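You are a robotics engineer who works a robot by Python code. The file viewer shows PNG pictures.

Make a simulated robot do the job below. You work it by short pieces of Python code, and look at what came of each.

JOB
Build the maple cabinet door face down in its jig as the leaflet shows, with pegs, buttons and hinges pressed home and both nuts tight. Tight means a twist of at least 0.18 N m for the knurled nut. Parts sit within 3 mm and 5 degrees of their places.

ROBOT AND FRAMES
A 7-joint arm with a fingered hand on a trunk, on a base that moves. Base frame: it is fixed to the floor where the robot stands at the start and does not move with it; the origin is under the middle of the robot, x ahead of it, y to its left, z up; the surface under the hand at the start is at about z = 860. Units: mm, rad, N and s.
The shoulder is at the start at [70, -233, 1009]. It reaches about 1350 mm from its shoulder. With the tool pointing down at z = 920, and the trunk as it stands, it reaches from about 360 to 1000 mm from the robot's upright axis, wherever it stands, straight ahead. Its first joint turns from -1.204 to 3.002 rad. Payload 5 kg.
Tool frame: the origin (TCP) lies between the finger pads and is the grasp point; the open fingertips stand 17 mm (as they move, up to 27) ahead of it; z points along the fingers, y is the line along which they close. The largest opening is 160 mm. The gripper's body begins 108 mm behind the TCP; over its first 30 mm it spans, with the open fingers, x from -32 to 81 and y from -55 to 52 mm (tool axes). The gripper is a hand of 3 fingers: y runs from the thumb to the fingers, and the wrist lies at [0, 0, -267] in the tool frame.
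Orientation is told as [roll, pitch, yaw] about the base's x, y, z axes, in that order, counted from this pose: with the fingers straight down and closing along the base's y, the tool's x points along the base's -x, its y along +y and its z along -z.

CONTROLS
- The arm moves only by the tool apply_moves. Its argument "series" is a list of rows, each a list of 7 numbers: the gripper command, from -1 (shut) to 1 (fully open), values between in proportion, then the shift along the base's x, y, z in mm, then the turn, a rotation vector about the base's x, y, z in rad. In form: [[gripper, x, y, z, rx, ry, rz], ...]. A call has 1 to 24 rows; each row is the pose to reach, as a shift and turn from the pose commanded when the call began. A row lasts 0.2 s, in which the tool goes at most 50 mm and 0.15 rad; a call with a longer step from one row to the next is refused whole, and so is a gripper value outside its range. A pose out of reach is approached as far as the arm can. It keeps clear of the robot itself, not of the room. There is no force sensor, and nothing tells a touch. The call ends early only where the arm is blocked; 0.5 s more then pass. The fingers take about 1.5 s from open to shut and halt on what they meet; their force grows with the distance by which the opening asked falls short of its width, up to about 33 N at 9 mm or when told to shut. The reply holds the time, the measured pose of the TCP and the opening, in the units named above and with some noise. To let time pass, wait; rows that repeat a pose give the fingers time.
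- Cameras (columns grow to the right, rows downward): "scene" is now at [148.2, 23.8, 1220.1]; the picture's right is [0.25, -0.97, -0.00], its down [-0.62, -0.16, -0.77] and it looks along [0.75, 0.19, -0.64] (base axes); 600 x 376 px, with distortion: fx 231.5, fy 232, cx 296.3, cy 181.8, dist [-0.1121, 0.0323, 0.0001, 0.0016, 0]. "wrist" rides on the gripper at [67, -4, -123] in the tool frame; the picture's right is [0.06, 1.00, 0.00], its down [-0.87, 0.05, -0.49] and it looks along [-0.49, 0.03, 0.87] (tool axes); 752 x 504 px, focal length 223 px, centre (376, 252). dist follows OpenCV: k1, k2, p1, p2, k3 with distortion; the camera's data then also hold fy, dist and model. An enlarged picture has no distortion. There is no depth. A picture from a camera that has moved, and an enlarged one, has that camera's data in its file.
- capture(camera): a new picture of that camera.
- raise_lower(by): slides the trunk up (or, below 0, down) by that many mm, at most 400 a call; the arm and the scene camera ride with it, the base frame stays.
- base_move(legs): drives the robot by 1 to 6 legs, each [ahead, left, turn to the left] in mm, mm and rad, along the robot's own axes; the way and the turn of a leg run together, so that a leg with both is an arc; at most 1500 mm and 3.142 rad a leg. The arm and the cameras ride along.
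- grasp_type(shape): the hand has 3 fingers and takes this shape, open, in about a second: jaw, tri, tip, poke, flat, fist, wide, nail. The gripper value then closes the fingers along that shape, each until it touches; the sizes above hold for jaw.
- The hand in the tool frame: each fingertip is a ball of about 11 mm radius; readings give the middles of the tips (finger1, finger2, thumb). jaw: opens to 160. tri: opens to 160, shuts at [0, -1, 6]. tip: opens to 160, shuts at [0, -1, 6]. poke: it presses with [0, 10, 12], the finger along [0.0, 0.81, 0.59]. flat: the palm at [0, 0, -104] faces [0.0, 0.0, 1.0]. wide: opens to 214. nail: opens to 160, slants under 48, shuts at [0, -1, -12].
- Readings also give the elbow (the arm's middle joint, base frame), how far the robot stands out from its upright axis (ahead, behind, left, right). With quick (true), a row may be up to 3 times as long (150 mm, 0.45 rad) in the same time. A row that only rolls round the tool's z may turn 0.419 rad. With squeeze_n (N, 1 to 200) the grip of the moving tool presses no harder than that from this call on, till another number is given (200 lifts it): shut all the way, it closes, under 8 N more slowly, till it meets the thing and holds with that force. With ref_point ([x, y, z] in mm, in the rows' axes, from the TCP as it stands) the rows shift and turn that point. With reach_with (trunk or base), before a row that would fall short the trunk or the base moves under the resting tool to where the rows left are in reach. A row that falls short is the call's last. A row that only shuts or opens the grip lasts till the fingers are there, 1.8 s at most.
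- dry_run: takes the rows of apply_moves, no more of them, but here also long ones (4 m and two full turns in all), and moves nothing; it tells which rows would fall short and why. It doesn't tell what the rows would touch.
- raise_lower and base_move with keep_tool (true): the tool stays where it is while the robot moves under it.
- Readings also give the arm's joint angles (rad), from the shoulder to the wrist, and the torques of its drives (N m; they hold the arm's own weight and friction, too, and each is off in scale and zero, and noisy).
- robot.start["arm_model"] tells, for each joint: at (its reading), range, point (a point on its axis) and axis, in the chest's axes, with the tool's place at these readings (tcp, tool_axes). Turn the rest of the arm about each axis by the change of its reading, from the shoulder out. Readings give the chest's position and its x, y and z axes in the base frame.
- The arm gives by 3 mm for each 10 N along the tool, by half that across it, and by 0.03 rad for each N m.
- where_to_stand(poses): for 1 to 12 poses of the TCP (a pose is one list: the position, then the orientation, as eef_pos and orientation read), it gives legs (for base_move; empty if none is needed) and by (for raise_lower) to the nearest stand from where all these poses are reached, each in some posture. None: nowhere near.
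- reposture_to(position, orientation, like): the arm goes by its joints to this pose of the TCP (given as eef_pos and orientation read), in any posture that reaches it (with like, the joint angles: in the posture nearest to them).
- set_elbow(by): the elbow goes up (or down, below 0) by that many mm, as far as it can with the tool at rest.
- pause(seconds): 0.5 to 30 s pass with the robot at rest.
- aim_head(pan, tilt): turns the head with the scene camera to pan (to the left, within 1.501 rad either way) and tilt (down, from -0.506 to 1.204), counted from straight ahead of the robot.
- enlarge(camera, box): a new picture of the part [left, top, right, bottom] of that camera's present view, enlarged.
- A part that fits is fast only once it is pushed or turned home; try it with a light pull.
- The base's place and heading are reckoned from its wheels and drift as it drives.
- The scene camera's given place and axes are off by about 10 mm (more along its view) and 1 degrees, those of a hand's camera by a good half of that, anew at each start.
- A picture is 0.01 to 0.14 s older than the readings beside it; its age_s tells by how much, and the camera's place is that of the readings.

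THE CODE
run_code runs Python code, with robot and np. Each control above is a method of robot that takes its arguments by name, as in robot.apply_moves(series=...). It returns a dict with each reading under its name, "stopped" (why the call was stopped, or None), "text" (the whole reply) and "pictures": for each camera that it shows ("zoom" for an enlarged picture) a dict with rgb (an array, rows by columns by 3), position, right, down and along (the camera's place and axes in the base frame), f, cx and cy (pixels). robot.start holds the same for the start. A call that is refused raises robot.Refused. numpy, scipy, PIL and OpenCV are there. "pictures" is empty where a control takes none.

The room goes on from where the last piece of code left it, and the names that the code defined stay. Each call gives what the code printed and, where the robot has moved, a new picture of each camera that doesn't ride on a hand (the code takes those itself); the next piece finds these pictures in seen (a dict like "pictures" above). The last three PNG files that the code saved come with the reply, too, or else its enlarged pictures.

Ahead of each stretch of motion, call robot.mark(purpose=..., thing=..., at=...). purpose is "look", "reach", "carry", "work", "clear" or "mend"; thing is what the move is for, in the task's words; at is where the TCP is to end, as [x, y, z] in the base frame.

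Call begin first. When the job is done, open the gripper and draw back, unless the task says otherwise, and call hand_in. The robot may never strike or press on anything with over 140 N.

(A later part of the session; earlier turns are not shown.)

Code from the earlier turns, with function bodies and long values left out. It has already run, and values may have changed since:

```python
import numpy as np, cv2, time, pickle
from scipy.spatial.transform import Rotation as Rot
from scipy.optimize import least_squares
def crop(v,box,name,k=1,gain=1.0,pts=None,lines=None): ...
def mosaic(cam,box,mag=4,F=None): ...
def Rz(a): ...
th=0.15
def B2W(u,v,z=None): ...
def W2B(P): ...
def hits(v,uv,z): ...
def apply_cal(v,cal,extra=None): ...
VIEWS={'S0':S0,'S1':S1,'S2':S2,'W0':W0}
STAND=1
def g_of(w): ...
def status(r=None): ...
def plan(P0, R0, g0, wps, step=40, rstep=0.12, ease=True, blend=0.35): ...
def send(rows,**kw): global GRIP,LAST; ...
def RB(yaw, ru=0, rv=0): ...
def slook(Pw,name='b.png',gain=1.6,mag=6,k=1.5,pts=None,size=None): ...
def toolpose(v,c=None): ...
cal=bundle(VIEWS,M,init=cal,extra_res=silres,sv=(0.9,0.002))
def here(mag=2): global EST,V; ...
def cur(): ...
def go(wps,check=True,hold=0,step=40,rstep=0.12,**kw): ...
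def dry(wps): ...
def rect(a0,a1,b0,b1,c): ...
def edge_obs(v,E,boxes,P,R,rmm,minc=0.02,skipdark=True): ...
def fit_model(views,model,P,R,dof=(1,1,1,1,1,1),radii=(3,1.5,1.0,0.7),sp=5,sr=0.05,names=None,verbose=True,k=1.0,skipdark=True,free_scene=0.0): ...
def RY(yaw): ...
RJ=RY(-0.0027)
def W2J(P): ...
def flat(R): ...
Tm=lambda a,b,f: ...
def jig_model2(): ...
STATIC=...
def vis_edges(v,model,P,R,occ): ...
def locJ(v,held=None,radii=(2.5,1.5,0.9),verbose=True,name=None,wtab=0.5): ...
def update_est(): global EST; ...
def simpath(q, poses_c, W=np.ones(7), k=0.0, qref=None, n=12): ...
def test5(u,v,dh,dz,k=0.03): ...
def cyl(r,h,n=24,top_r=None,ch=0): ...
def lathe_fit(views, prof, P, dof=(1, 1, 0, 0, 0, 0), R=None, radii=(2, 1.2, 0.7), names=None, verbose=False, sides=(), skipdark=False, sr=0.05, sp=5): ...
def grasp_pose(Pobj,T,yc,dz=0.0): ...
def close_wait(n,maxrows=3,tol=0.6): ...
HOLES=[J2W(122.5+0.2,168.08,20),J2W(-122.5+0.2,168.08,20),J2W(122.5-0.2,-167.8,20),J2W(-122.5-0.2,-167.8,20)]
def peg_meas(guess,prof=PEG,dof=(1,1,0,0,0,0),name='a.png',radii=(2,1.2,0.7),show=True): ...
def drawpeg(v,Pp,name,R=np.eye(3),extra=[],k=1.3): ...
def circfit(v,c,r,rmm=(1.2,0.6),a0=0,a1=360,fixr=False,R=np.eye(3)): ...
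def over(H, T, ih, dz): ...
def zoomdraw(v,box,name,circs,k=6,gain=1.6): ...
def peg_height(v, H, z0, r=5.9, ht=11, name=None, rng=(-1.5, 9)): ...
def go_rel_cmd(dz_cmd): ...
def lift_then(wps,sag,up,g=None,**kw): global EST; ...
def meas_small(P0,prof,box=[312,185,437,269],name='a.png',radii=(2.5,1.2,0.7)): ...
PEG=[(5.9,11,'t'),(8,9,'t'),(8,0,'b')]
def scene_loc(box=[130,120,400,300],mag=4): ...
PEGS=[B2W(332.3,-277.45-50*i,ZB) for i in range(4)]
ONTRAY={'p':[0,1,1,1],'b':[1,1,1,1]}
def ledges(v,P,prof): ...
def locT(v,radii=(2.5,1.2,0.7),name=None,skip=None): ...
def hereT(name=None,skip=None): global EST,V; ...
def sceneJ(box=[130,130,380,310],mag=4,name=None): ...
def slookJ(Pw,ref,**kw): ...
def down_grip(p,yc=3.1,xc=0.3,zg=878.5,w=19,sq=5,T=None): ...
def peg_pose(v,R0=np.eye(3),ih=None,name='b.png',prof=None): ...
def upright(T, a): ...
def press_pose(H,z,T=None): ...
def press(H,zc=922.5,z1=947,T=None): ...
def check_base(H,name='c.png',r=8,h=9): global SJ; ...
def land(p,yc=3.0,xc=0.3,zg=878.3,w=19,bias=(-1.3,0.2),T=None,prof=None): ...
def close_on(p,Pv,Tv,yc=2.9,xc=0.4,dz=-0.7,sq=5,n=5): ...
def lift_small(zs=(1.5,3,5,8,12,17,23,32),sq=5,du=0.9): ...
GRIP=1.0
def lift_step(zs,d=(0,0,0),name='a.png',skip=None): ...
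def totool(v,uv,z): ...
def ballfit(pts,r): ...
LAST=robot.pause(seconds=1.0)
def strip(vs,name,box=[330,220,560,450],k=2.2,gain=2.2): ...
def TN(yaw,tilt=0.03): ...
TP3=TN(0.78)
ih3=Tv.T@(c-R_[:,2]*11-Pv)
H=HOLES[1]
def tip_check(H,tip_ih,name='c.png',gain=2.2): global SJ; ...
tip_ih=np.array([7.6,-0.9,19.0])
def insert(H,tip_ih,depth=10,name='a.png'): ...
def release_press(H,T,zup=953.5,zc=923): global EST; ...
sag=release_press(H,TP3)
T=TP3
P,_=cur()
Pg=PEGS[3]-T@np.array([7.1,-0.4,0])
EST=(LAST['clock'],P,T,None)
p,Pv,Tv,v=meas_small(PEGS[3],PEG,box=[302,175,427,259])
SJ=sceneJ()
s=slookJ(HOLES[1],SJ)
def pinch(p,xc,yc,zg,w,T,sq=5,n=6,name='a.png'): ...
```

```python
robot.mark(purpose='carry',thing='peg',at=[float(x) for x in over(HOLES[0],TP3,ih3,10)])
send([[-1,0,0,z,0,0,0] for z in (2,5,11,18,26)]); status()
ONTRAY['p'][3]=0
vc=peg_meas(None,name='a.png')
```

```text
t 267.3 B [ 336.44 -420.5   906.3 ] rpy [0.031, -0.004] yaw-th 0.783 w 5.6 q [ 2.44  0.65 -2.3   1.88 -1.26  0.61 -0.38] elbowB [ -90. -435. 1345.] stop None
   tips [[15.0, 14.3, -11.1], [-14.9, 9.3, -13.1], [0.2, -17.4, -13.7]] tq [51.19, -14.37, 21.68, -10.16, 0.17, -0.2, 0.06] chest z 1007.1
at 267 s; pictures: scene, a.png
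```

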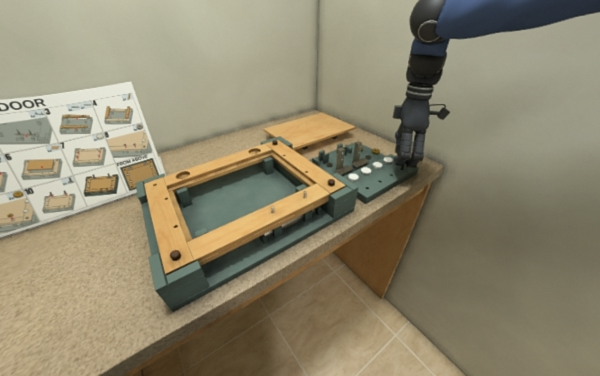

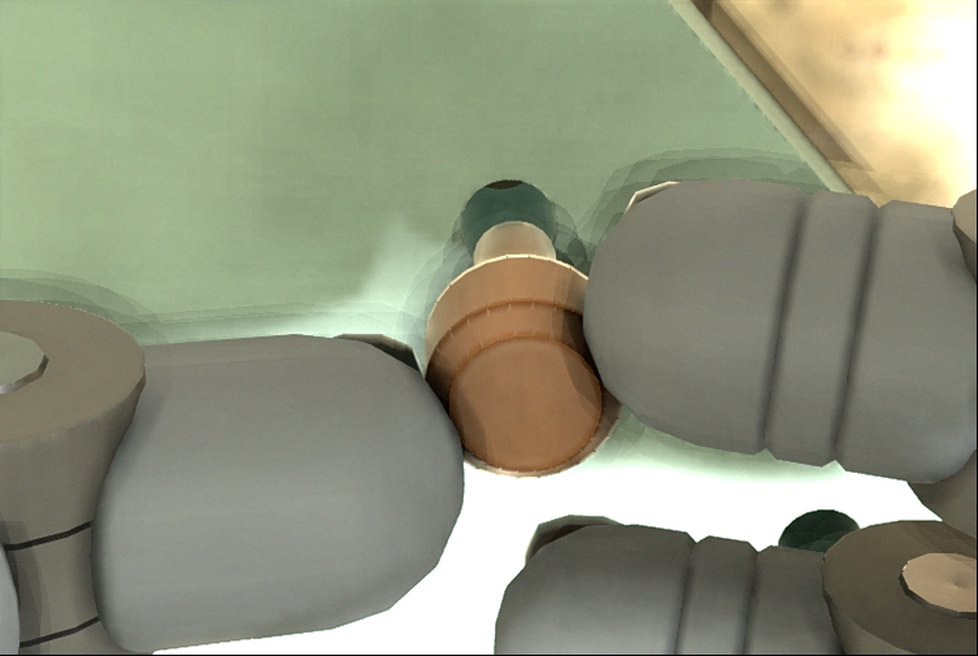

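```python
H=HOLES[0]; T=TP3; P,_=cur(); Pt=over(H,T,tip_ih,8)
go([(P+[0,0,50],T,-1,25),(B2W(360,-350,985),T,-1),(Pt+B2W(-25,-55,28),T,-1),(Pt+[0,0,8],T,-1,25),(Pt,T,-1,12)],hold=2,step=46)
here(); locJ(V); update_est(); v=peg_meas(None,name='a.png')
Pv,Tv=toolpose(v); ch,rh,n=circfit(v,H,4.45,rmm=(1.2,0.6)); print('hole',W2J(ch),W2J(H),rh,n,'in tool',Tv.T@(ch-Pv))
s=tip_check(H,tip_ih)
```

```text
t 272.3 B [601.19 174.92 960.7 ] rpy [0.03, 0.001] yaw-th 0.776 w 3.9 q [ 2.36 -0.22 -1.78  1.53 -1.17  0.8   0.39] elbowB [ 259. -104. 1386.] stop None
   tips [[15.0, 14.3, -11.1], [-14.8, 7.9, -12.9], [0.0, -15.4, -13.3]] tq [47.92, 20.78, 18.45, -12.26, 0.31, -0.24, 0.05] chest z 1009.5
   loc n=474 med 0.15 adj [-0.77 -0.06  1.2   1.08  1.6  -1.81] sd [0.1  0.11 0.05 0.32 0.22 0.15]
   HERE B [600.9  173.81 960.  ] tilt [31.   2.7] yaw-th 0.7746
   locJ wrist n 250 med 0.11 table 474 0.13 adj [-0.17 -0.28  1.14  1.39  2.39 -1.2 ] sd [0.07 0.08 0.06 0.42 0.3  0.23]
   HERE(J) [127.87 172.18  46.93] tilt [31.8  3. ] yaw-J 0.7779
hole [122.38 168.23  20.  ] [122.7  168.08  20.  ] 4.442795091090716 35 in tool [ 6.6   0.18 26.97]
   locJ scene n 1008 med 0.21 table 263 0.05 adj [ 1.44 -1.07  0.54  0.54  0.97  0.01] sd [0.09 0.15 0.13 0.18 0.15 0.2 ]
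tip [122.62 166.59  27.94] hole [122.7  168.08  20.  ]
at 272 s; pictures: scene, a.png, c.png
```

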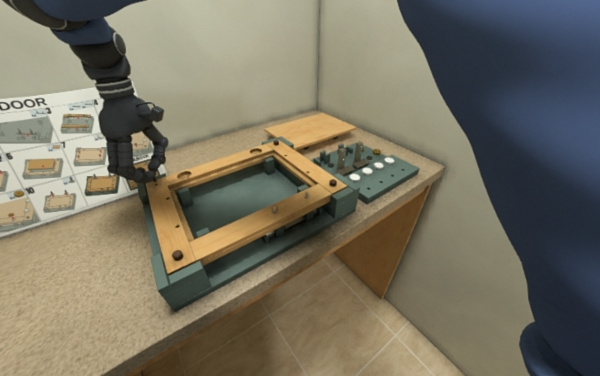

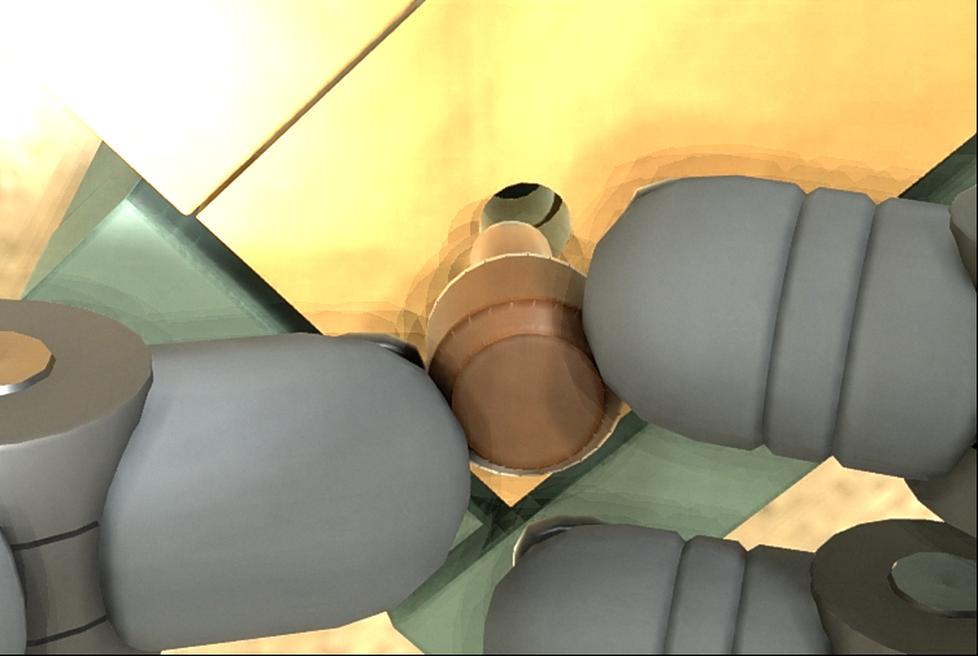

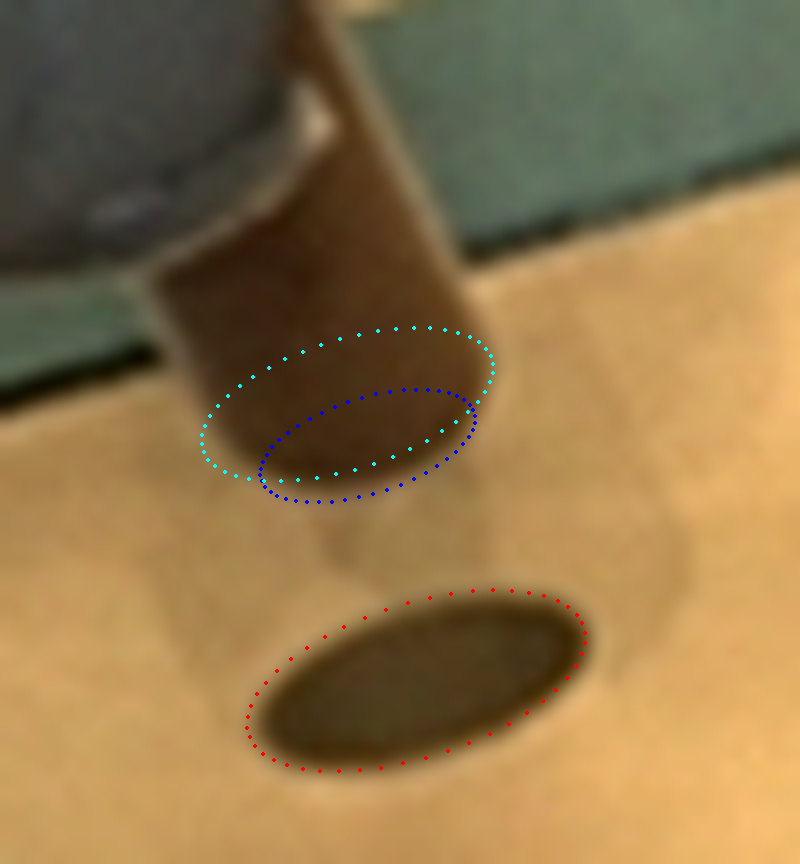

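```python
v=insert(ch,tip_ih+[0,-0.2,0])
```

```text
t 274.3 B [599.55 175.47 942.6 ] rpy [0.031, 0.004] yaw-th 0.774 w 4.4 q [ 2.33 -0.22 -1.79  1.55 -1.16  0.77  0.41] elbowB [ 262. -109. 1378.] stop None
   tips [[15.0, 14.3, -11.1], [-14.8, 7.9, -12.9], [0.0, -15.4, -13.3]] tq [46.89, 20.24, 16.96, -11.63, 0.28, -0.26, 0.0] chest z 1009.5
   loc n=424 med 0.10 adj [-0.3  -0.91  0.19 -0.78  1.52  0.14] sd [0.09 0.12 0.06 0.34 0.22 0.16]
   HERE B [600.47 174.14 943.07] tilt [30.6  2.9] yaw-th 0.7741
   locJ wrist n 240 med 0.09 table 424 0.13 adj [ 0.33 -1.16  0.19 -0.58  2.45  0.89] sd [0.06 0.07 0.08 0.43 0.33 0.25]
   HERE(J) [127.44 172.47  30.05] tilt [31.5  3.3] yaw-J 0.7775
tip [122.33 166.74  11.05] [122.38 168.23  20.  ]
at 274 s; pictures: scene, a.png
```

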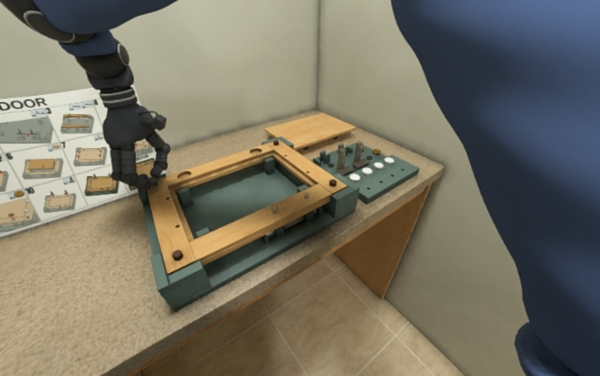

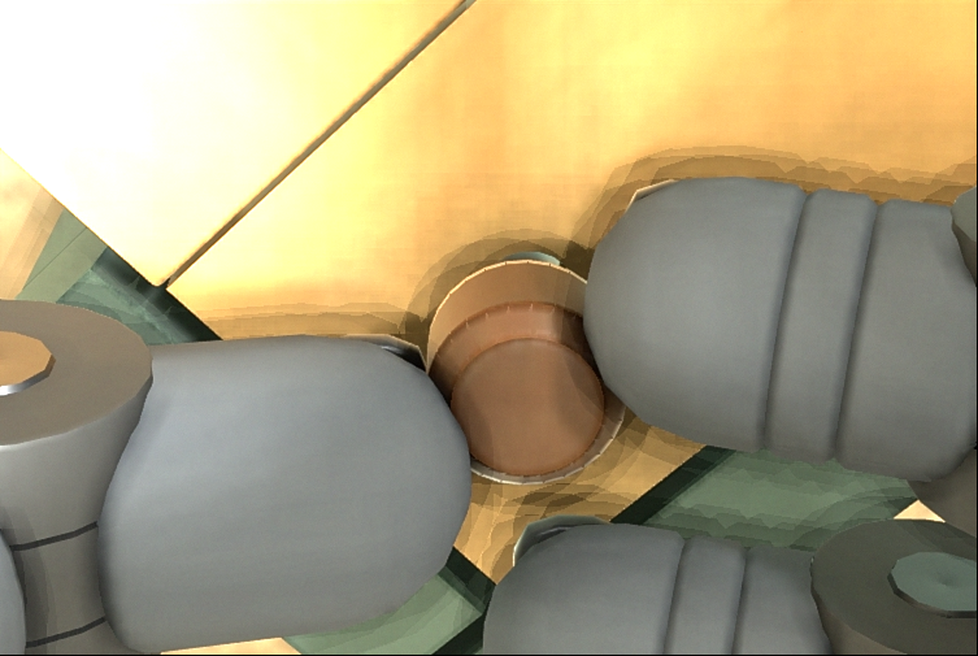

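```python
sag=release_press(H,TP3,zup=955,zc=923)
```

```text
t 277.4 B [597.29 171.16 953.4 ] rpy [0.029, 0.002] yaw-th 0.784 w 0.3 q [ 2.34 -0.21 -1.78  1.55 -1.17  0.79  0.39] elbowB [ 255. -109. 1381.] stop None
   tips [[14.8, 9.4, -12.4], [-14.9, 9.5, -12.4], [0.0, -12.1, -14.3]] tq [48.31, 20.13, 18.58, -12.66, 0.2, -0.27, -0.02] chest z 1009.5
   loc n=475 med 0.12 adj [-0.36 -0.63  0.67 -1.69 -0.4  -1.07] sd [0.09 0.11 0.05 0.31 0.21 0.15]
   HERE B [597.57 169.51 953.28] tilt [31.7  2.6] yaw-th 0.7836
   locJ wrist n 269 med 0.09 table 475 0.11 adj [ 0.16 -0.85  0.64 -1.39  0.25 -0.55] sd [0.06 0.07 0.06 0.38 0.27 0.23]
   HERE(J) [124.49 167.88  40.24] tilt [32.4  2.8] yaw-J 0.7869
t 279.7 B [600.83 166.48 936.5 ] rpy [0.022, -0.014] yaw-th 0.771 w 0.1 q [ 2.32 -0.2  -1.79  1.57 -1.14  0.74  0.42] elbowB [ 258. -123. 1372.] stop None
   tips [[15.1, 3.1, -15.5], [-14.4, 3.8, -15.0], [-0.3, -6.5, -19.5]] tq [30.33, 4.57, 10.28, 2.47, 0.98, 1.04, 0.01] chest z 1008.1
   loc n=414 med 0.13 adj [-0.34 -0.68  0.05 -0.69  0.22 -2.55] sd [0.09 0.12 0.06 0.35 0.22 0.17]
   HERE B [599.51 166.03 936.05] tilt [ 23.7 -14.4] yaw-th 0.7722
   locJ wrist n 257 med 0.09 table 414 0.17 adj [ 0.63 -0.88  0.14 -0.93  1.84 -1.59] sd [0.06 0.06 0.08 0.43 0.33 0.26]
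   HERE(J) [126.72 164.33  23.08] tilt [ 24.8 -13.3] yaw-J 0.7759
sag [ -2.69   2.12 -13.08] force ~ 43.58371786633863
   locJ scene n 953 med 0.22 table 248 0.05 adj [ 1.37 -1.23  0.64  0.66  0.94  0.05] sd [0.09 0.15 0.14 0.19 0.16 0.2 ]
at 280 s; pictures: scene, a.png, c.png
```

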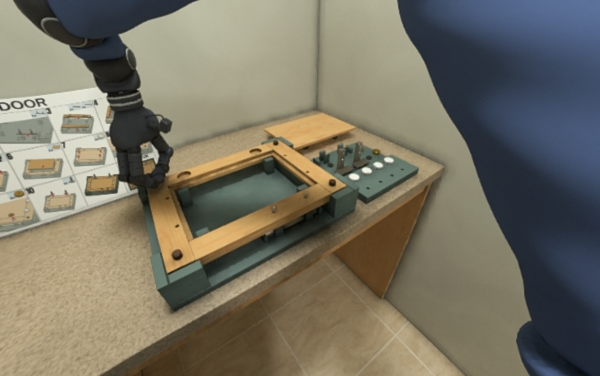

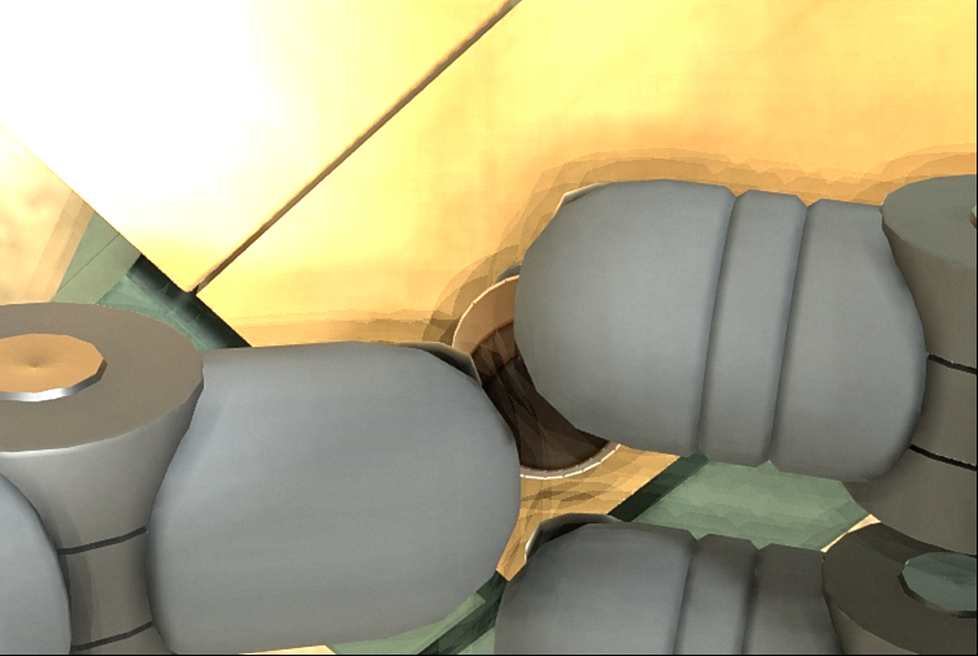

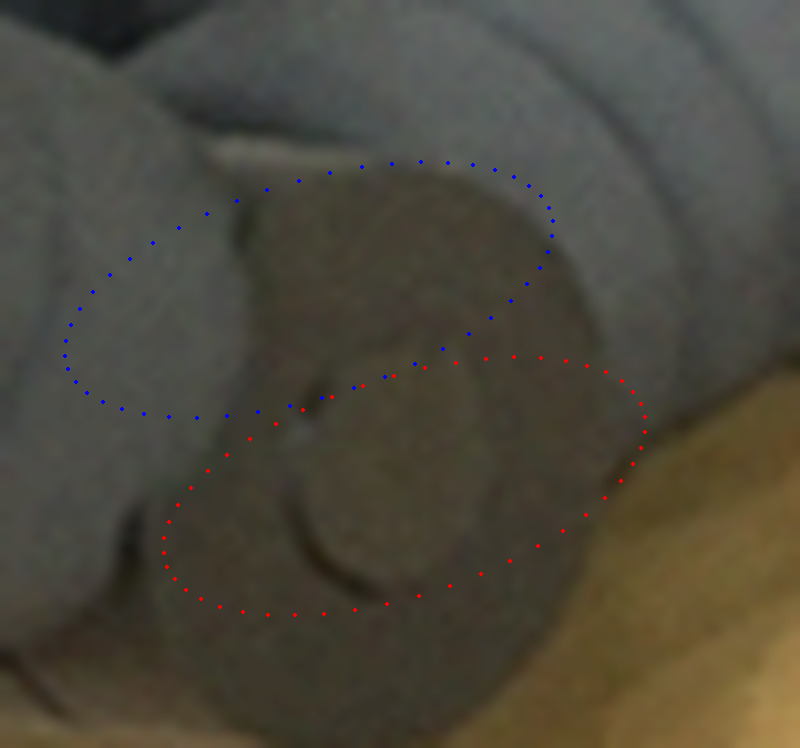

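```python
sp_=mosaic('scene',[245,98,375,165],6); sp_.stand=STAND; apply_cal(sp_,cal); sp_.pos=SJ.pos.copy(); sp_.R=SJ.R.copy()
crop(sp_,[0,0,sp_.img.shape[1],sp_.img.shape[0]],'a.png',1.6,1.4)
print(list(VIEWS.keys()))
for n,vv in VIEWS.items(): print(n,W2B(vv.pos).round(),W2B(vv.R[2]*100).round(),vv.img.shape, getattr(vv,'stand',None))
TW=RB(np.pi/2)
print(robot.where_to_stand(poses=[[*map(float,B2W(697,-361,882)),0,0,th+np.pi/2],[*map(float,B2W(697,-361,975)),0,0,th+np.pi/2],[*map(float,B2W(473,15,935)),0,0,th+np.pi/2]])['text'])
dry([(B2W(600,100,1000),TP3,0),(B2W(697,-361,975),TW,0),(B2W(697,-361,882),TW,0),(B2W(697,-361,975),TW,0),(B2W(473,15,975),TW,0),(B2W(473,15,930),TW,0)])
for k_,(m_,p_,r_) in STATIC.items(): print(k_,W2J(p_),Rot.from_matrix(RJ.T@r_).as_rotvec().round(4).tolist())
```

```text
['S0', 'S1', 'S2', 'W0', 'S3', 'W1', 'W2', 'S4', 'W3', 'S5', 'W4', 'W7']
S0 [ 148.  -13. 1236.] [ 76.   9. -64.] (1038, 2650, 3) 0
S1 [  97.  -94. 1244.] [ 48. -66. -57.] (1151, 1358, 3) 0
S2 [ 122.   62. 1244.] [ 47.  67. -57.] (1225, 1684, 3) 0
W0 [ 606.  143. 1350.] [ 48.  -4. -88.] (1201, 2721, 3) 0
S3 [  28.   55. 1242.] [ 73. -34. -59.] (1598, 2145, 3) 1
W1 [ 519.   62. 1350.] [ 44. -21. -88.] (1321, 3009, 3) 1
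W2 [ 502. -112. 1243.] [ 24. -42. -88.] (1521, 3009, 3) 1
S4 [  27.   53. 1242.] [ 73. -34. -59.] (739, 825, 3) 1
W3 [ 513. -258. 1098.] [  3. -48. -87.] (1281, 1801, 3) 1
S5 [  27.   52. 1242.] [ 73. -34. -59.] (687, 642, 3) 1
W4 [ 456. -324. 1099.] [ 48.  -4. -88.] (1321, 2201, 3) 1
W7 [ 311. -165. 1151.] [ 48.  -6. -88.] (881, 1505, 3) 3
legs: [[75.0, 75.0, 0.0]]
by: 0.0
every row is in reach
fingertips at the last pose, as now bent (base frame): [[461.0, 74.0, 932.0], [457.0, 103.0, 932.0], [468.0, 90.0, 936.0]]
jig [0. 0. 0.] [0.0, 0.0, 0.0]
hinge [122.9    0.45  19.9 ] [-0.0, -0.0, -1.5723]
handle [-122.75   -0.5    19.9 ] [0.0, 0.0, 1.5723]
right [  -0.2 -167.8   19.9] [0.0, 0.0, 3.1416]
left [  0.2  168.08  20.  ] [0.0, 0.0, 0.0]
at 280 s; pictures: scene, a.png
```

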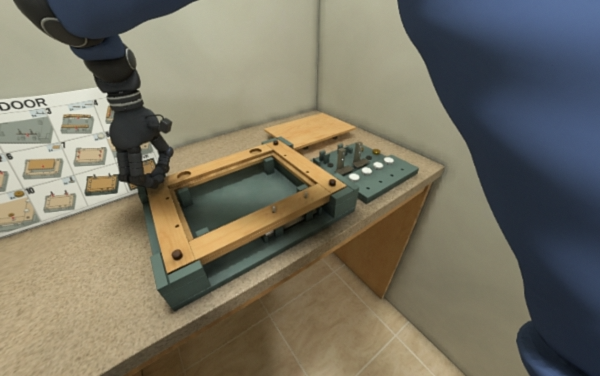

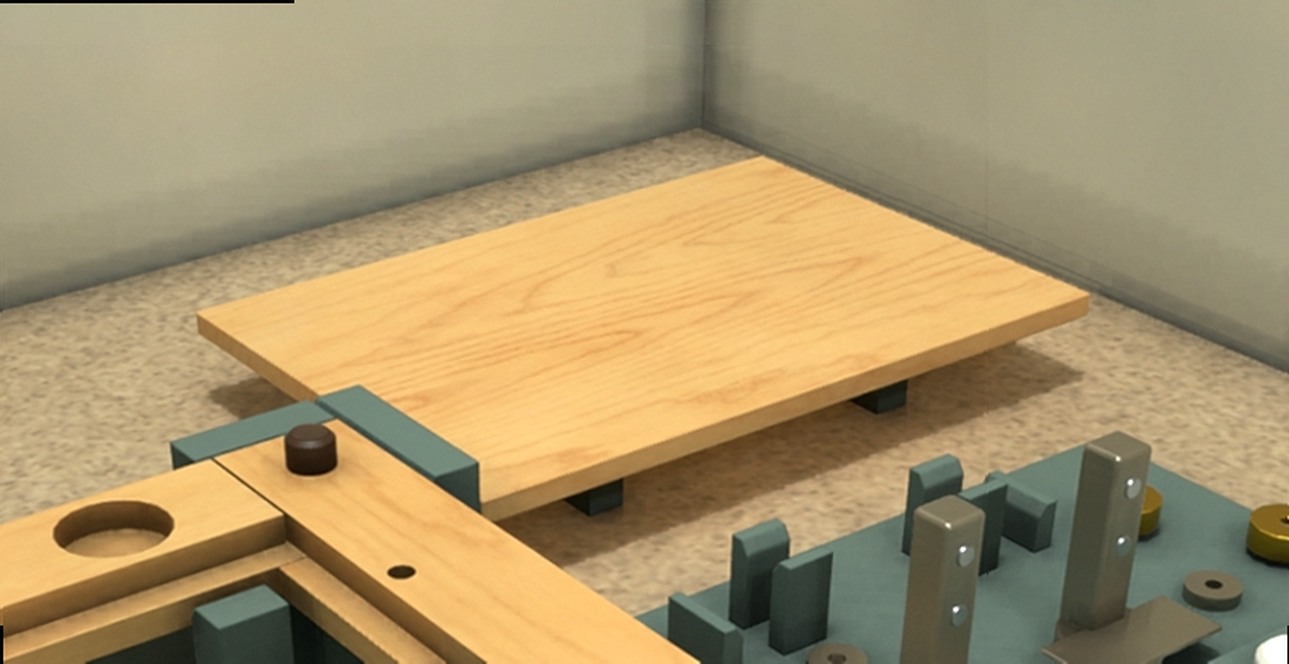

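```python
def panel_model(a,b,t):
    E=[rect(-a,a,-b,b,0),rect(-a,a,-b,b,-t)]
    return np.vstack(E),[((-a,-b,-t),(a,b,0))]
def fit_panel(views,P,R,dims,radii=(4,2,1,0.7),fix=False,names=None,occ=()):
    P=np.array(P,float); dims=np.array(dims,float)
    for rmm in radii:
        mo=panel_model(*dims); O=[edge_obs(v,vis_edges(v,mo,P,R,list(STATIC.values())),mo[1],P,R,rmm) for v in views]
        def f(x,raw=False):
            P_=P+x[:3]; R_=Rz(x[3]/100)@R; sc=(dims+(0 if fix else x[4:7]))/dims; r=[]
            for v,o in zip(views,O):
                d=((v.proj(P_+(o[:,:3]*sc)@R_.T)-o[:,3:5])*o[:,5:7]).sum(1)/o[:,7]
                if raw: r.append(d); continue
                d=d/max(0.2,rmm/5); r.append(np.sign(d)*np.sqrt(np.log1p(d*d))*(0.5 if v.cam=='scene' else 1))
            return r if raw else np.concatenate(r+[x/5])
        res=least_squares(f,np.zeros(7)); x=res.x; d=f(x,True); P=P+x[:3]; R=Rz(x[3]/100)@R
        if not fix: dims=dims+x[4:7]
    print('n',[len(o) for o in O],'med',[round(float(np.median(np.abs(a))),2) if len(a) else None for a in d],'B',W2B(P),'yaw-th %.4f'%(np.arctan2(R[1,0],R[0,0])-th),'dims',dims*[2,2,1],'sd',np.sqrt(np.diag(np.linalg.inv(res.jac.T@res.jac))))
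    return P,R,dims
vs=[VIEWS[n] for n in ('W2','W3','W4','W7','S1')]
PP,RP,DP=fit_panel(vs,B2W(697,-374,898),RY(0),(98,144,9))
PP2,RP2,DP2=fit_panel([sp_],PP,RP,DP,fix=True)
fit_model([VIEWS['W4'],VIEWS['W3'],sp_],panel_model(*DP),PP,RP,dof=(1,1,0,0,0,0),radii=(0.7,),names=['a.png','b.png','c.png'])
```

```text
n [187, 87, 71, 129, 191] med [0.06, 0.06, 0.09, 0.11, 0.16] B [ 696.71 -373.59  898.1 ] yaw-th -0.0025 dims [197.34 287.21   8.68] sd [0.04 0.04 0.04 0.02 0.03 0.03 0.05]
n [189] med [0.06] B [ 695.11 -372.86  898.89] yaw-th -0.0025 dims [197.34 287.21   8.68] sd [0.38 0.26 0.2  0.09 5.   5.   5.  ]
   fit n [72, 88, 186] med [0.09, 0.06, 0.16] B [ 696.68 -373.63  898.1 ] rpy(bench) [0.0, 0.0, -0.0025] sd [0.02 0.03]
at 280 s; pictures: a.png, b.png, c.png
```

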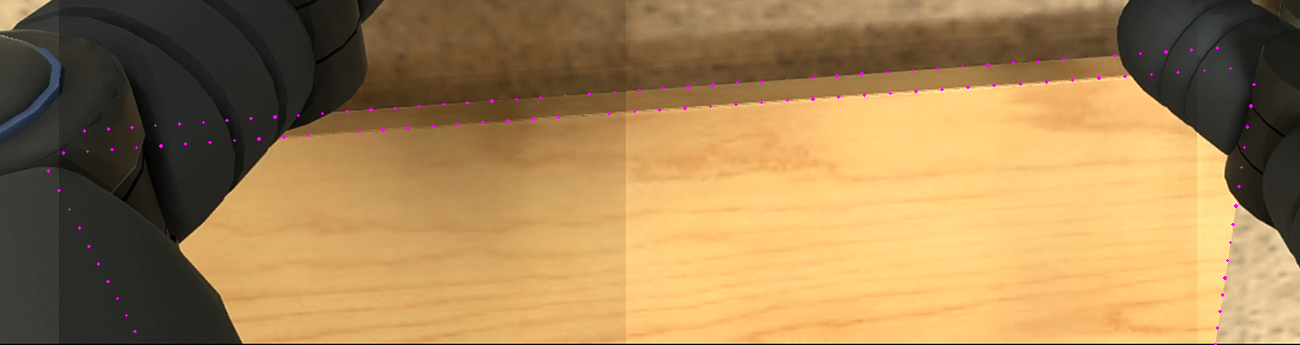

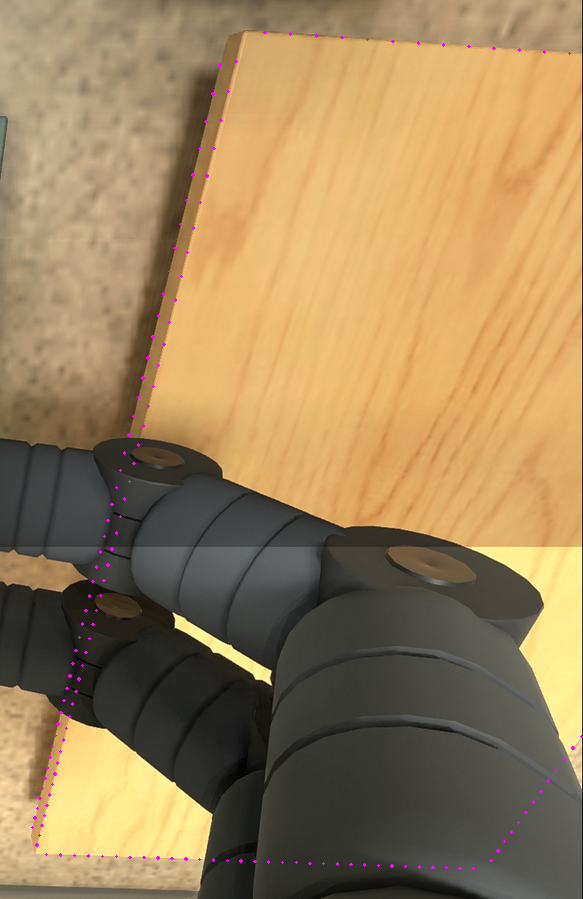

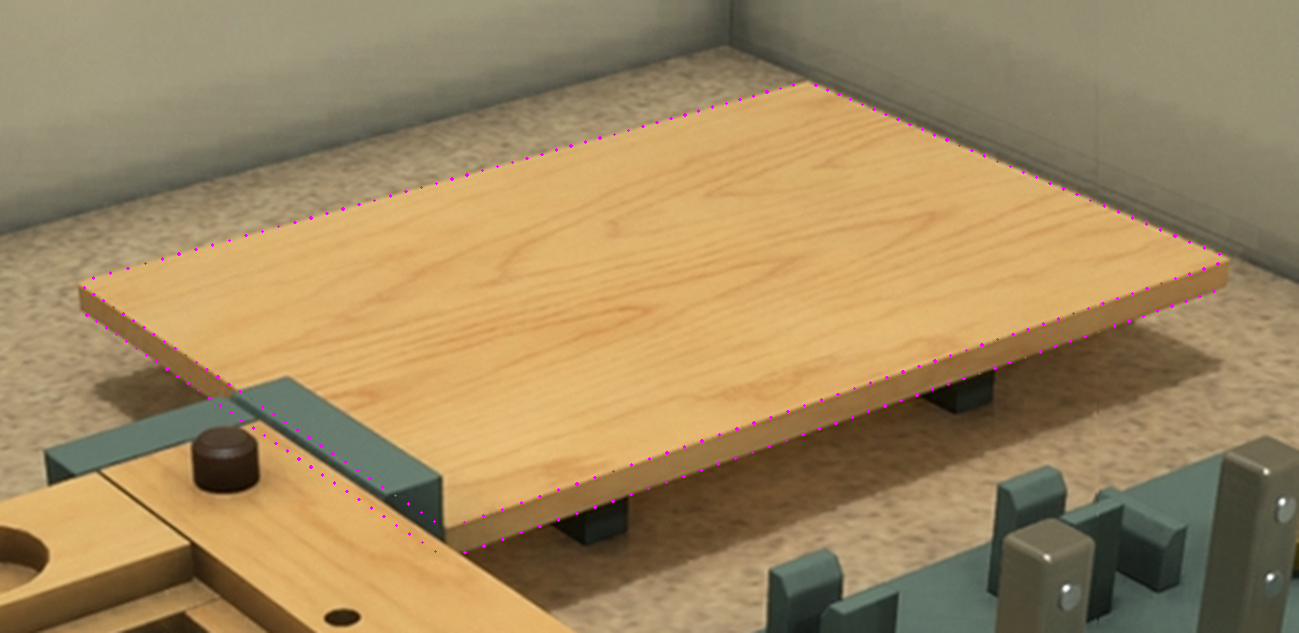

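```python
DP=np.array([98.6,143.6,9.0]); PANEL=panel_model(*DP)
TW=RB(np.pi/2-0.0025); P,_=cur()
Pg=PP+RP@np.array([0,13,0]); Pg[2]=884.5
robot.mark(purpose='reach',thing='panel',at=[float(x) for x in Pg])
EST=(LAST['clock'],P,TP3,None)
lift_then([(B2W(605,120,985),TP3,-0.8),(B2W(680,-270,990),Tm(TP3,TW,0.9),0.8),(Pg+[0,0,55],TW,1)],sag,22,hold=1,step=46)
LAST=robot.grasp_type(shape='wide'); GRIP=1.0; status()
here(); crop(V,[0,0,V.img.shape[1],V.img.shape[0]],'a.png',0.9,1.3)
SJ=sceneJ(); s=slookJ(HOLES[0],SJ); print(lathe_fit([s],PEG,HOLES[0],dof=(0,0,1,0,0,0),names='c.png')[0]-HOLES[0])
s=slook(Pg+[0,0,70],'b.png',size=(130,90),k=1.3)
```

```text
t 283.6 B [ 696.12 -363.31  936.5 ] rpy [-0.006, -0.006] yaw-th 1.563 w 160.2 q [ 2.21 -0.03 -2.43  1.02 -1.16  0.98 -1.25] elbowB [ 249. -244. 1320.] stop None
   tips [[15.0, 89.4, 7.0], [-15.8, 88.3, 7.0], [0.3, -92.1, 5.1]] tq [71.38, 7.31, 11.73, -15.19, 0.35, -0.12, -0.02] chest z 1006.9
t 284.5 B [ 696.29 -363.53  936.3 ] rpy [-0.006, -0.006] yaw-th 1.563 w 211.0 q [ 2.21 -0.03 -2.43  1.02 -1.16  0.98 -1.25] elbowB [ 249. -244. 1320.] stop None
   tips [[14.3, 117.8, -11.0], [-15.2, 117.7, -11.3], [0.1, -118.8, -14.4]] tq [72.27, 5.92, 10.9, -15.36, 0.39, -0.27, 0.04] chest z 1006.8
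   loc n=284 med 0.12 adj [ 0.4  -0.74  1.   -1.21  2.07 -0.66] sd [0.22 0.11 0.11 0.33 0.52 0.38]
   HERE B [ 695.15 -361.97  936.76] tilt [-3.3 -5.4] yaw-th 1.5632
   locJ scene n 992 med 0.20 table 266 0.05 adj [ 1.53 -1.21  0.56  0.52  0.91  0.1 ] sd [0.09 0.16 0.13 0.19 0.15 0.21]
[0.   0.   0.28]
at 284 s; pictures: scene, a.png, c.png, b.png
```

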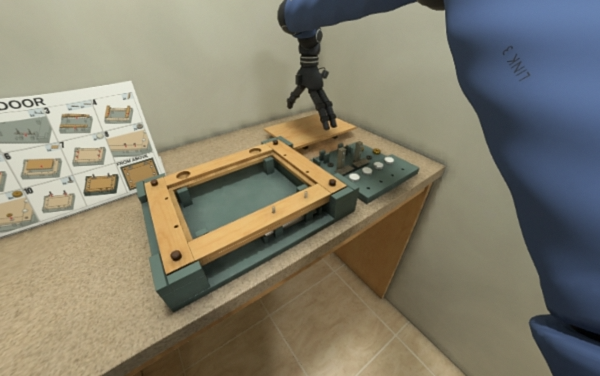

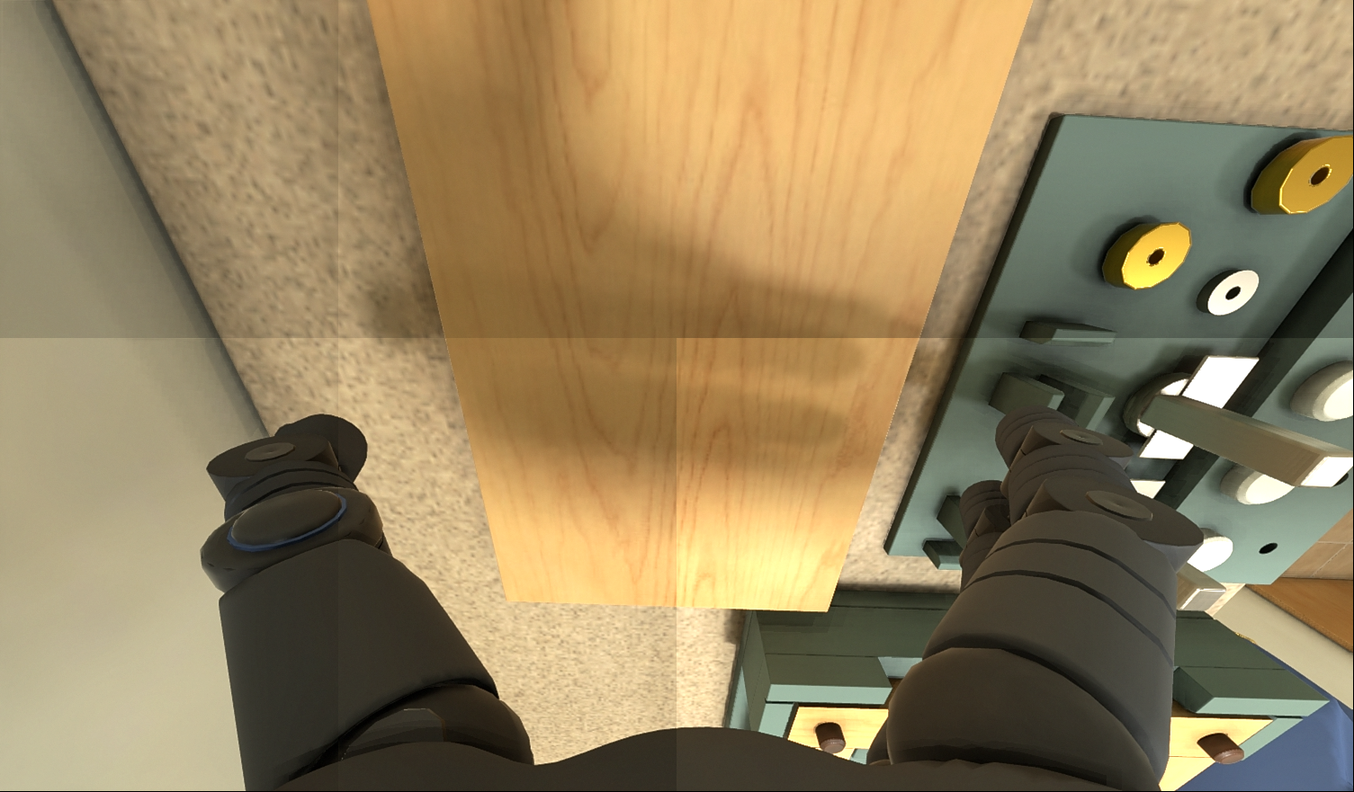

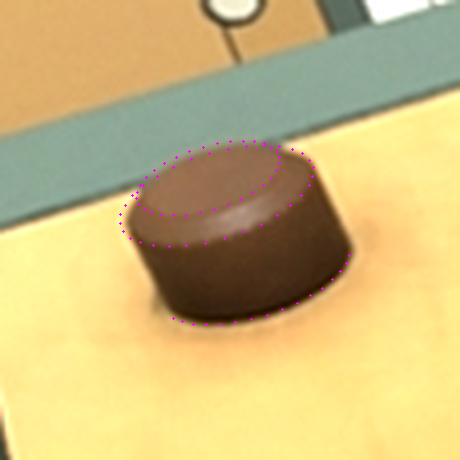

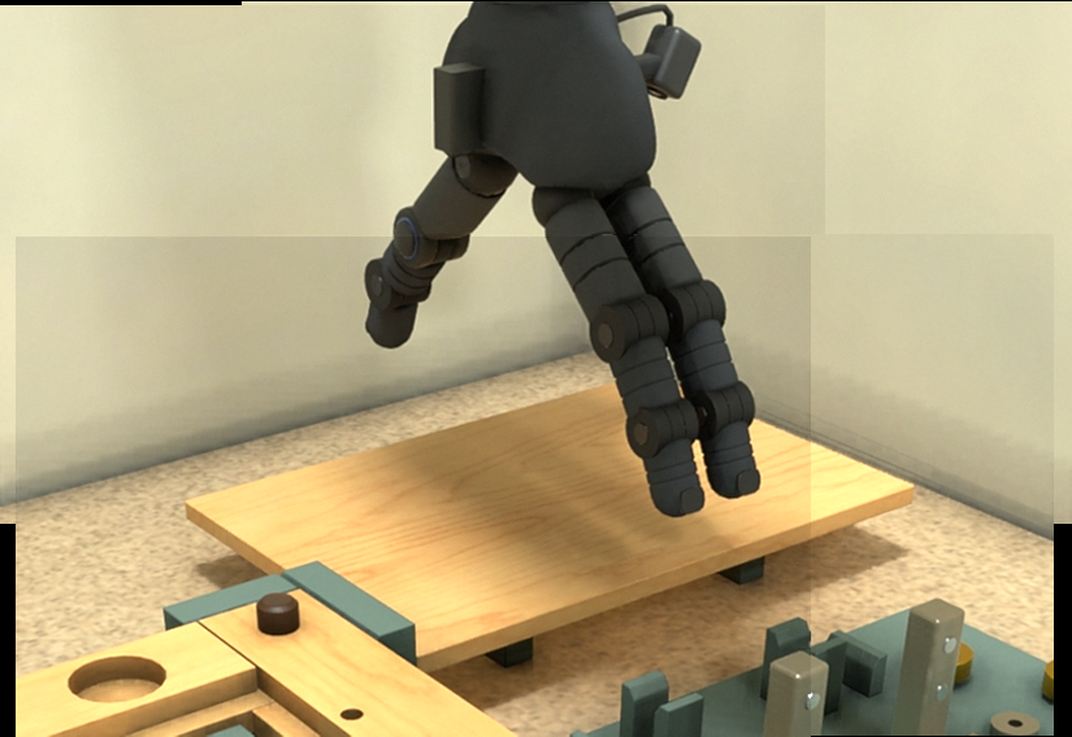

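```python
PP3,RP3,_=fit_panel([V],PP,RP,DP,fix=True,radii=(3,1.5,0.8))
gw=lambda w:float(np.clip(w/107-1,-1,1))
Pg=PP3+RP3@np.array([0,12,0]); Pg[2]=892
TW=RB(np.pi/2+np.arctan2(RP3[1,0],RP3[0,0])-th)
go([(Pg+[0,0,20],TW,gw(210),14),(Pg,TW,gw(206),8)],hold=2)
here(); PP3,RP3,_=fit_panel([V],PP,RP,DP,fix=True,radii=(3,1.5,0.8)); P,T=cur(); print('panel in tool',T.T@(PP3-P))
crop(V,[0,0,V.img.shape[1],V.img.shape[0]],'a.png',0.9,1.3)
SJ=sceneJ(); s=slookJ(Pg+[0,0,40],SJ,size=(95,60)); crop(s,[0,0,s.img.shape[1],s.img.shape[0]],'b.png',2.2,2)
```

```text
n [115] med [0.13] B [ 696.34 -373.38  898.36] yaw-th -0.0021 dims [197.2 287.2   9. ] sd [0.03 0.09 0.05 0.04 5.   5.   5.  ]
t 286.2 B [ 697.71 -359.5   893.3 ] rpy [-0.001, 0.001] yaw-th 1.568 w 206.9 q [ 2.15  0.   -2.36  1.04 -1.19  0.88 -1.26] elbowB [ 250. -265. 1294.] stop None
   tips [[14.7, 114.8, -8.4], [-14.7, 114.2, -8.5], [0.0, -116.2, -12.4]] tq [73.24, 5.72, 12.56, -14.28, 0.32, -0.18, -0.01] chest z 1010.5
   loc n=99 med 0.21 adj [-0.51  0.06  0.29 -2.02  0.85 -0.45] sd [0.27 0.16 0.13 0.52 0.62 0.61]
   HERE B [ 696.4  -360.16  894.03] tilt [ 2.9 -0.4] yaw-th 1.5704
n [93] med [0.06] B [ 696.5  -373.14  898.22] yaw-th -0.0024 dims [197.2 287.2   9. ] sd [0.03 0.1  0.04 0.05 5.   5.   5.  ]
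panel in tool [12.98 -0.1  -4.2 ]
   locJ scene n 985 med 0.20 table 270 0.05 adj [ 1.52 -1.2   0.6   0.49  0.95  0.07] sd [0.09 0.15 0.14 0.19 0.15 0.2 ]
at 286 s; pictures: scene, a.png, b.png
```

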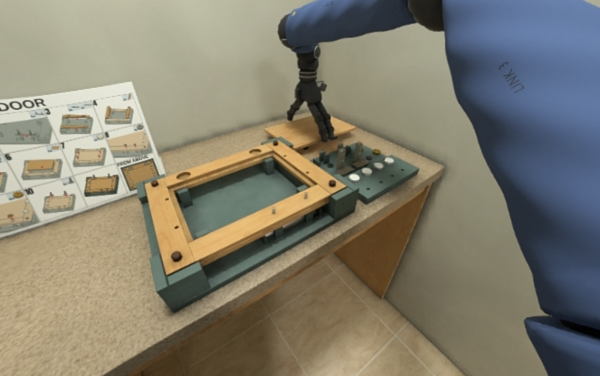

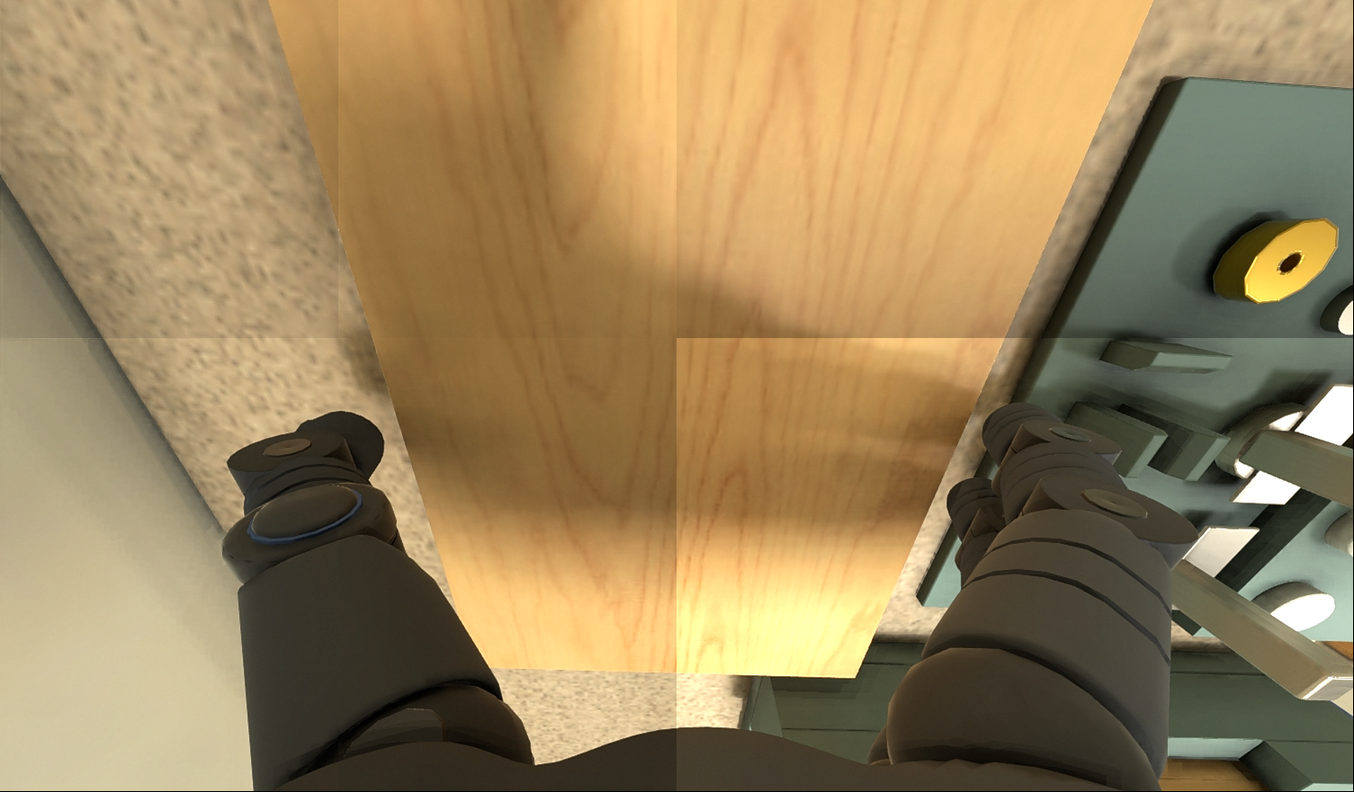

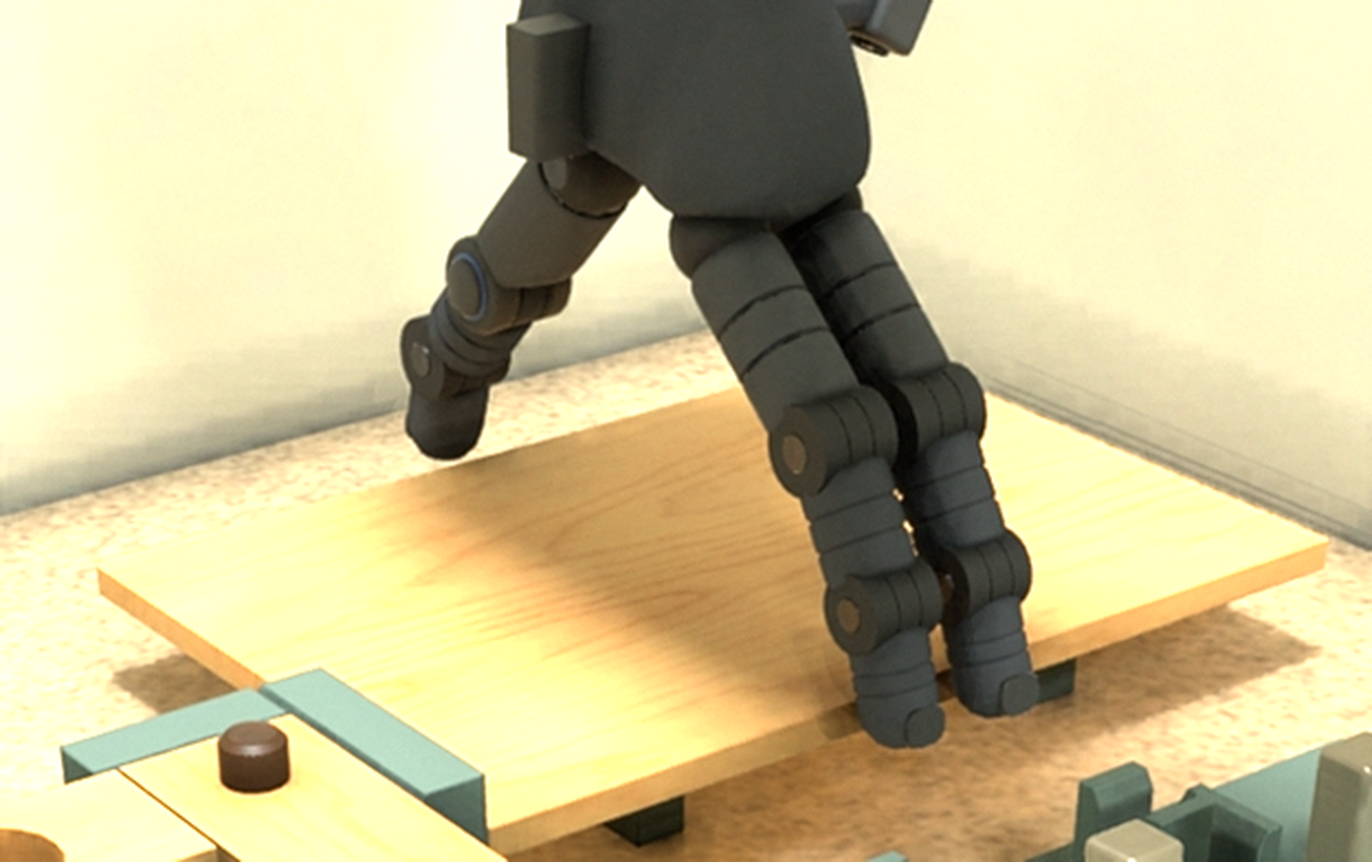

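```python
def onplane(v,uv,P,T,x):
    X=hits(v,np.array([uv],float),900)[0]; C=T.T@(v.pos-P); D=T.T@(X-v.pos); return (C+D*(x-C[0])/D[0]).round(1)
for nm,uv,x in [('f2 distal cap',(850,615),-28),('f2 mid cap',(795,455),-28),('f2 tip',(897,708),-15),('th distal cap',(421,359),-14),('th tip',(445,425),0),('th mid',(465,283),-17)]:
    print(nm,onplane(s,np.array(uv)/2.2,P,T,x))
for nm,uv,z in [('f1 distal cap',(1072,434),None),('f1 mid',(1115,503),None),('th distal',(287,447),None)]:
    print(nm,onplane(V,np.array(uv)/0.9,P,T,28 if nm[0]=='f' else 14))
```

```text
f2 distal cap [-28.  107.9 -34.1]
f2 mid cap [-28.   84.8 -67.9]
f2 tip [-15.  112.6  -7.1]
th distal cap [ -14.  -104.8  -36. ]
th tip [   0.  -114.6   -9.8]
th mid [-17.  -75.6 -66.6]
f1 distal cap [ 28.  101.5 -35.8]
f1 mid [ 28.   81.3 -68.2]
th distal [  14.  -106.9  -36.5]
at 286 s; pictures: none, as the robot has not moved
```

```python
TW2=TN(np.pi/2-0.0024,0.016)
Pg=PP3+RP3@np.array([0,11,0]); Pg[2]=889.2; Pg=Pg-TW2[:,1]*[1,1,0]*(-0.4)
go([(Pg,TW2,gw(204),3)],hold=1)
send([[-1,0,0,-0.1*(i%2),0,0,0] for i in range(4)],squeeze_n=14); status()
def panel_now(P0,R0,name=None,dof=(1,1,1,1,1,1),useJ=False):
    global SJ
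    here()
    if useJ: locJ(V,held=(PANEL,P0,R0)); update_est()
    SJ=sceneJ() if not useJ else SJ
    s=slookJ(P0,SJ,size=(150,80) if not useJ else (250,150),mag=4)
    Pn,Rn=fit_model([V,s],PANEL,P0,R0,dof=dof,radii=(3,1.5,0.8),names=[None,name]); P,T=cur()
    print('   panel in tool',T.T@(Pn-P),'rel rot',Rot.from_matrix(RB(np.pi/2).T@Rn@Rn.T@RY(0)@Rn.T@T@np.eye(3)).as_rotvec().round(3) if False else '', 'normal in tool',(T.T@Rn[:,2]*1000).round(0))
    return Pn,Rn
Pn,Rn=panel_now(PP3,RP3,'b.png')
```

```text
t 287.2 B [ 696.51 -361.44  890.1 ] rpy [0.014, -0.001] yaw-th 1.569 w 203.3 q [ 2.15 -0.01 -2.37  1.03 -1.2   0.89 -1.27] elbowB [ 256. -263. 1291.] stop None
   tips [[14.5, 113.2, -9.4], [-14.3, 111.1, -8.4], [0.3, -114.9, -9.5]] tq [72.84, 5.33, 12.68, -14.38, 0.16, -0.1, -0.06] chest z 1010.5
t 288.4 B [ 697.13 -362.65  891.4 ] rpy [0.012, -0.001] yaw-th 1.569 w 192.1 q [ 2.15 -0.01 -2.37  1.03 -1.2   0.89 -1.27] elbowB [ 256. -263. 1291.] stop None
   tips [[14.8, 108.3, -5.9], [-14.7, 108.5, -4.8], [0.2, -109.3, -6.6]] tq [70.78, 6.23, 11.82, -14.44, 0.48, -0.57, 0.08] chest z 1010.6
   loc n=79 med 0.26 adj [-1.11 -0.18  0.53 -0.79 -0.74 -0.27] sd [0.24 0.15 0.13 0.53 0.51 0.57]
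   HERE B [ 696.37 -361.99  891.33] tilt [11.4  0.7] yaw-th 1.5696
   locJ scene n 1005 med 0.20 table 273 0.05 adj [ 1.5  -1.16  0.57  0.59  0.94  0.04] sd [0.09 0.15 0.14 0.19 0.15 0.2 ]
   fit n [81, 166] med [0.06, 0.26] B [ 696.43 -373.17  898.35] rpy(bench) [-0.0004, 0.0003, -0.0033] sd [0.04 0.07 0.03 0.03 0.04 0.04]
   panel in tool [11.18  0.   -7.01] rel rot  normal in tool [    0.    11. -1000.]
at 288 s; pictures: scene, b.png
```

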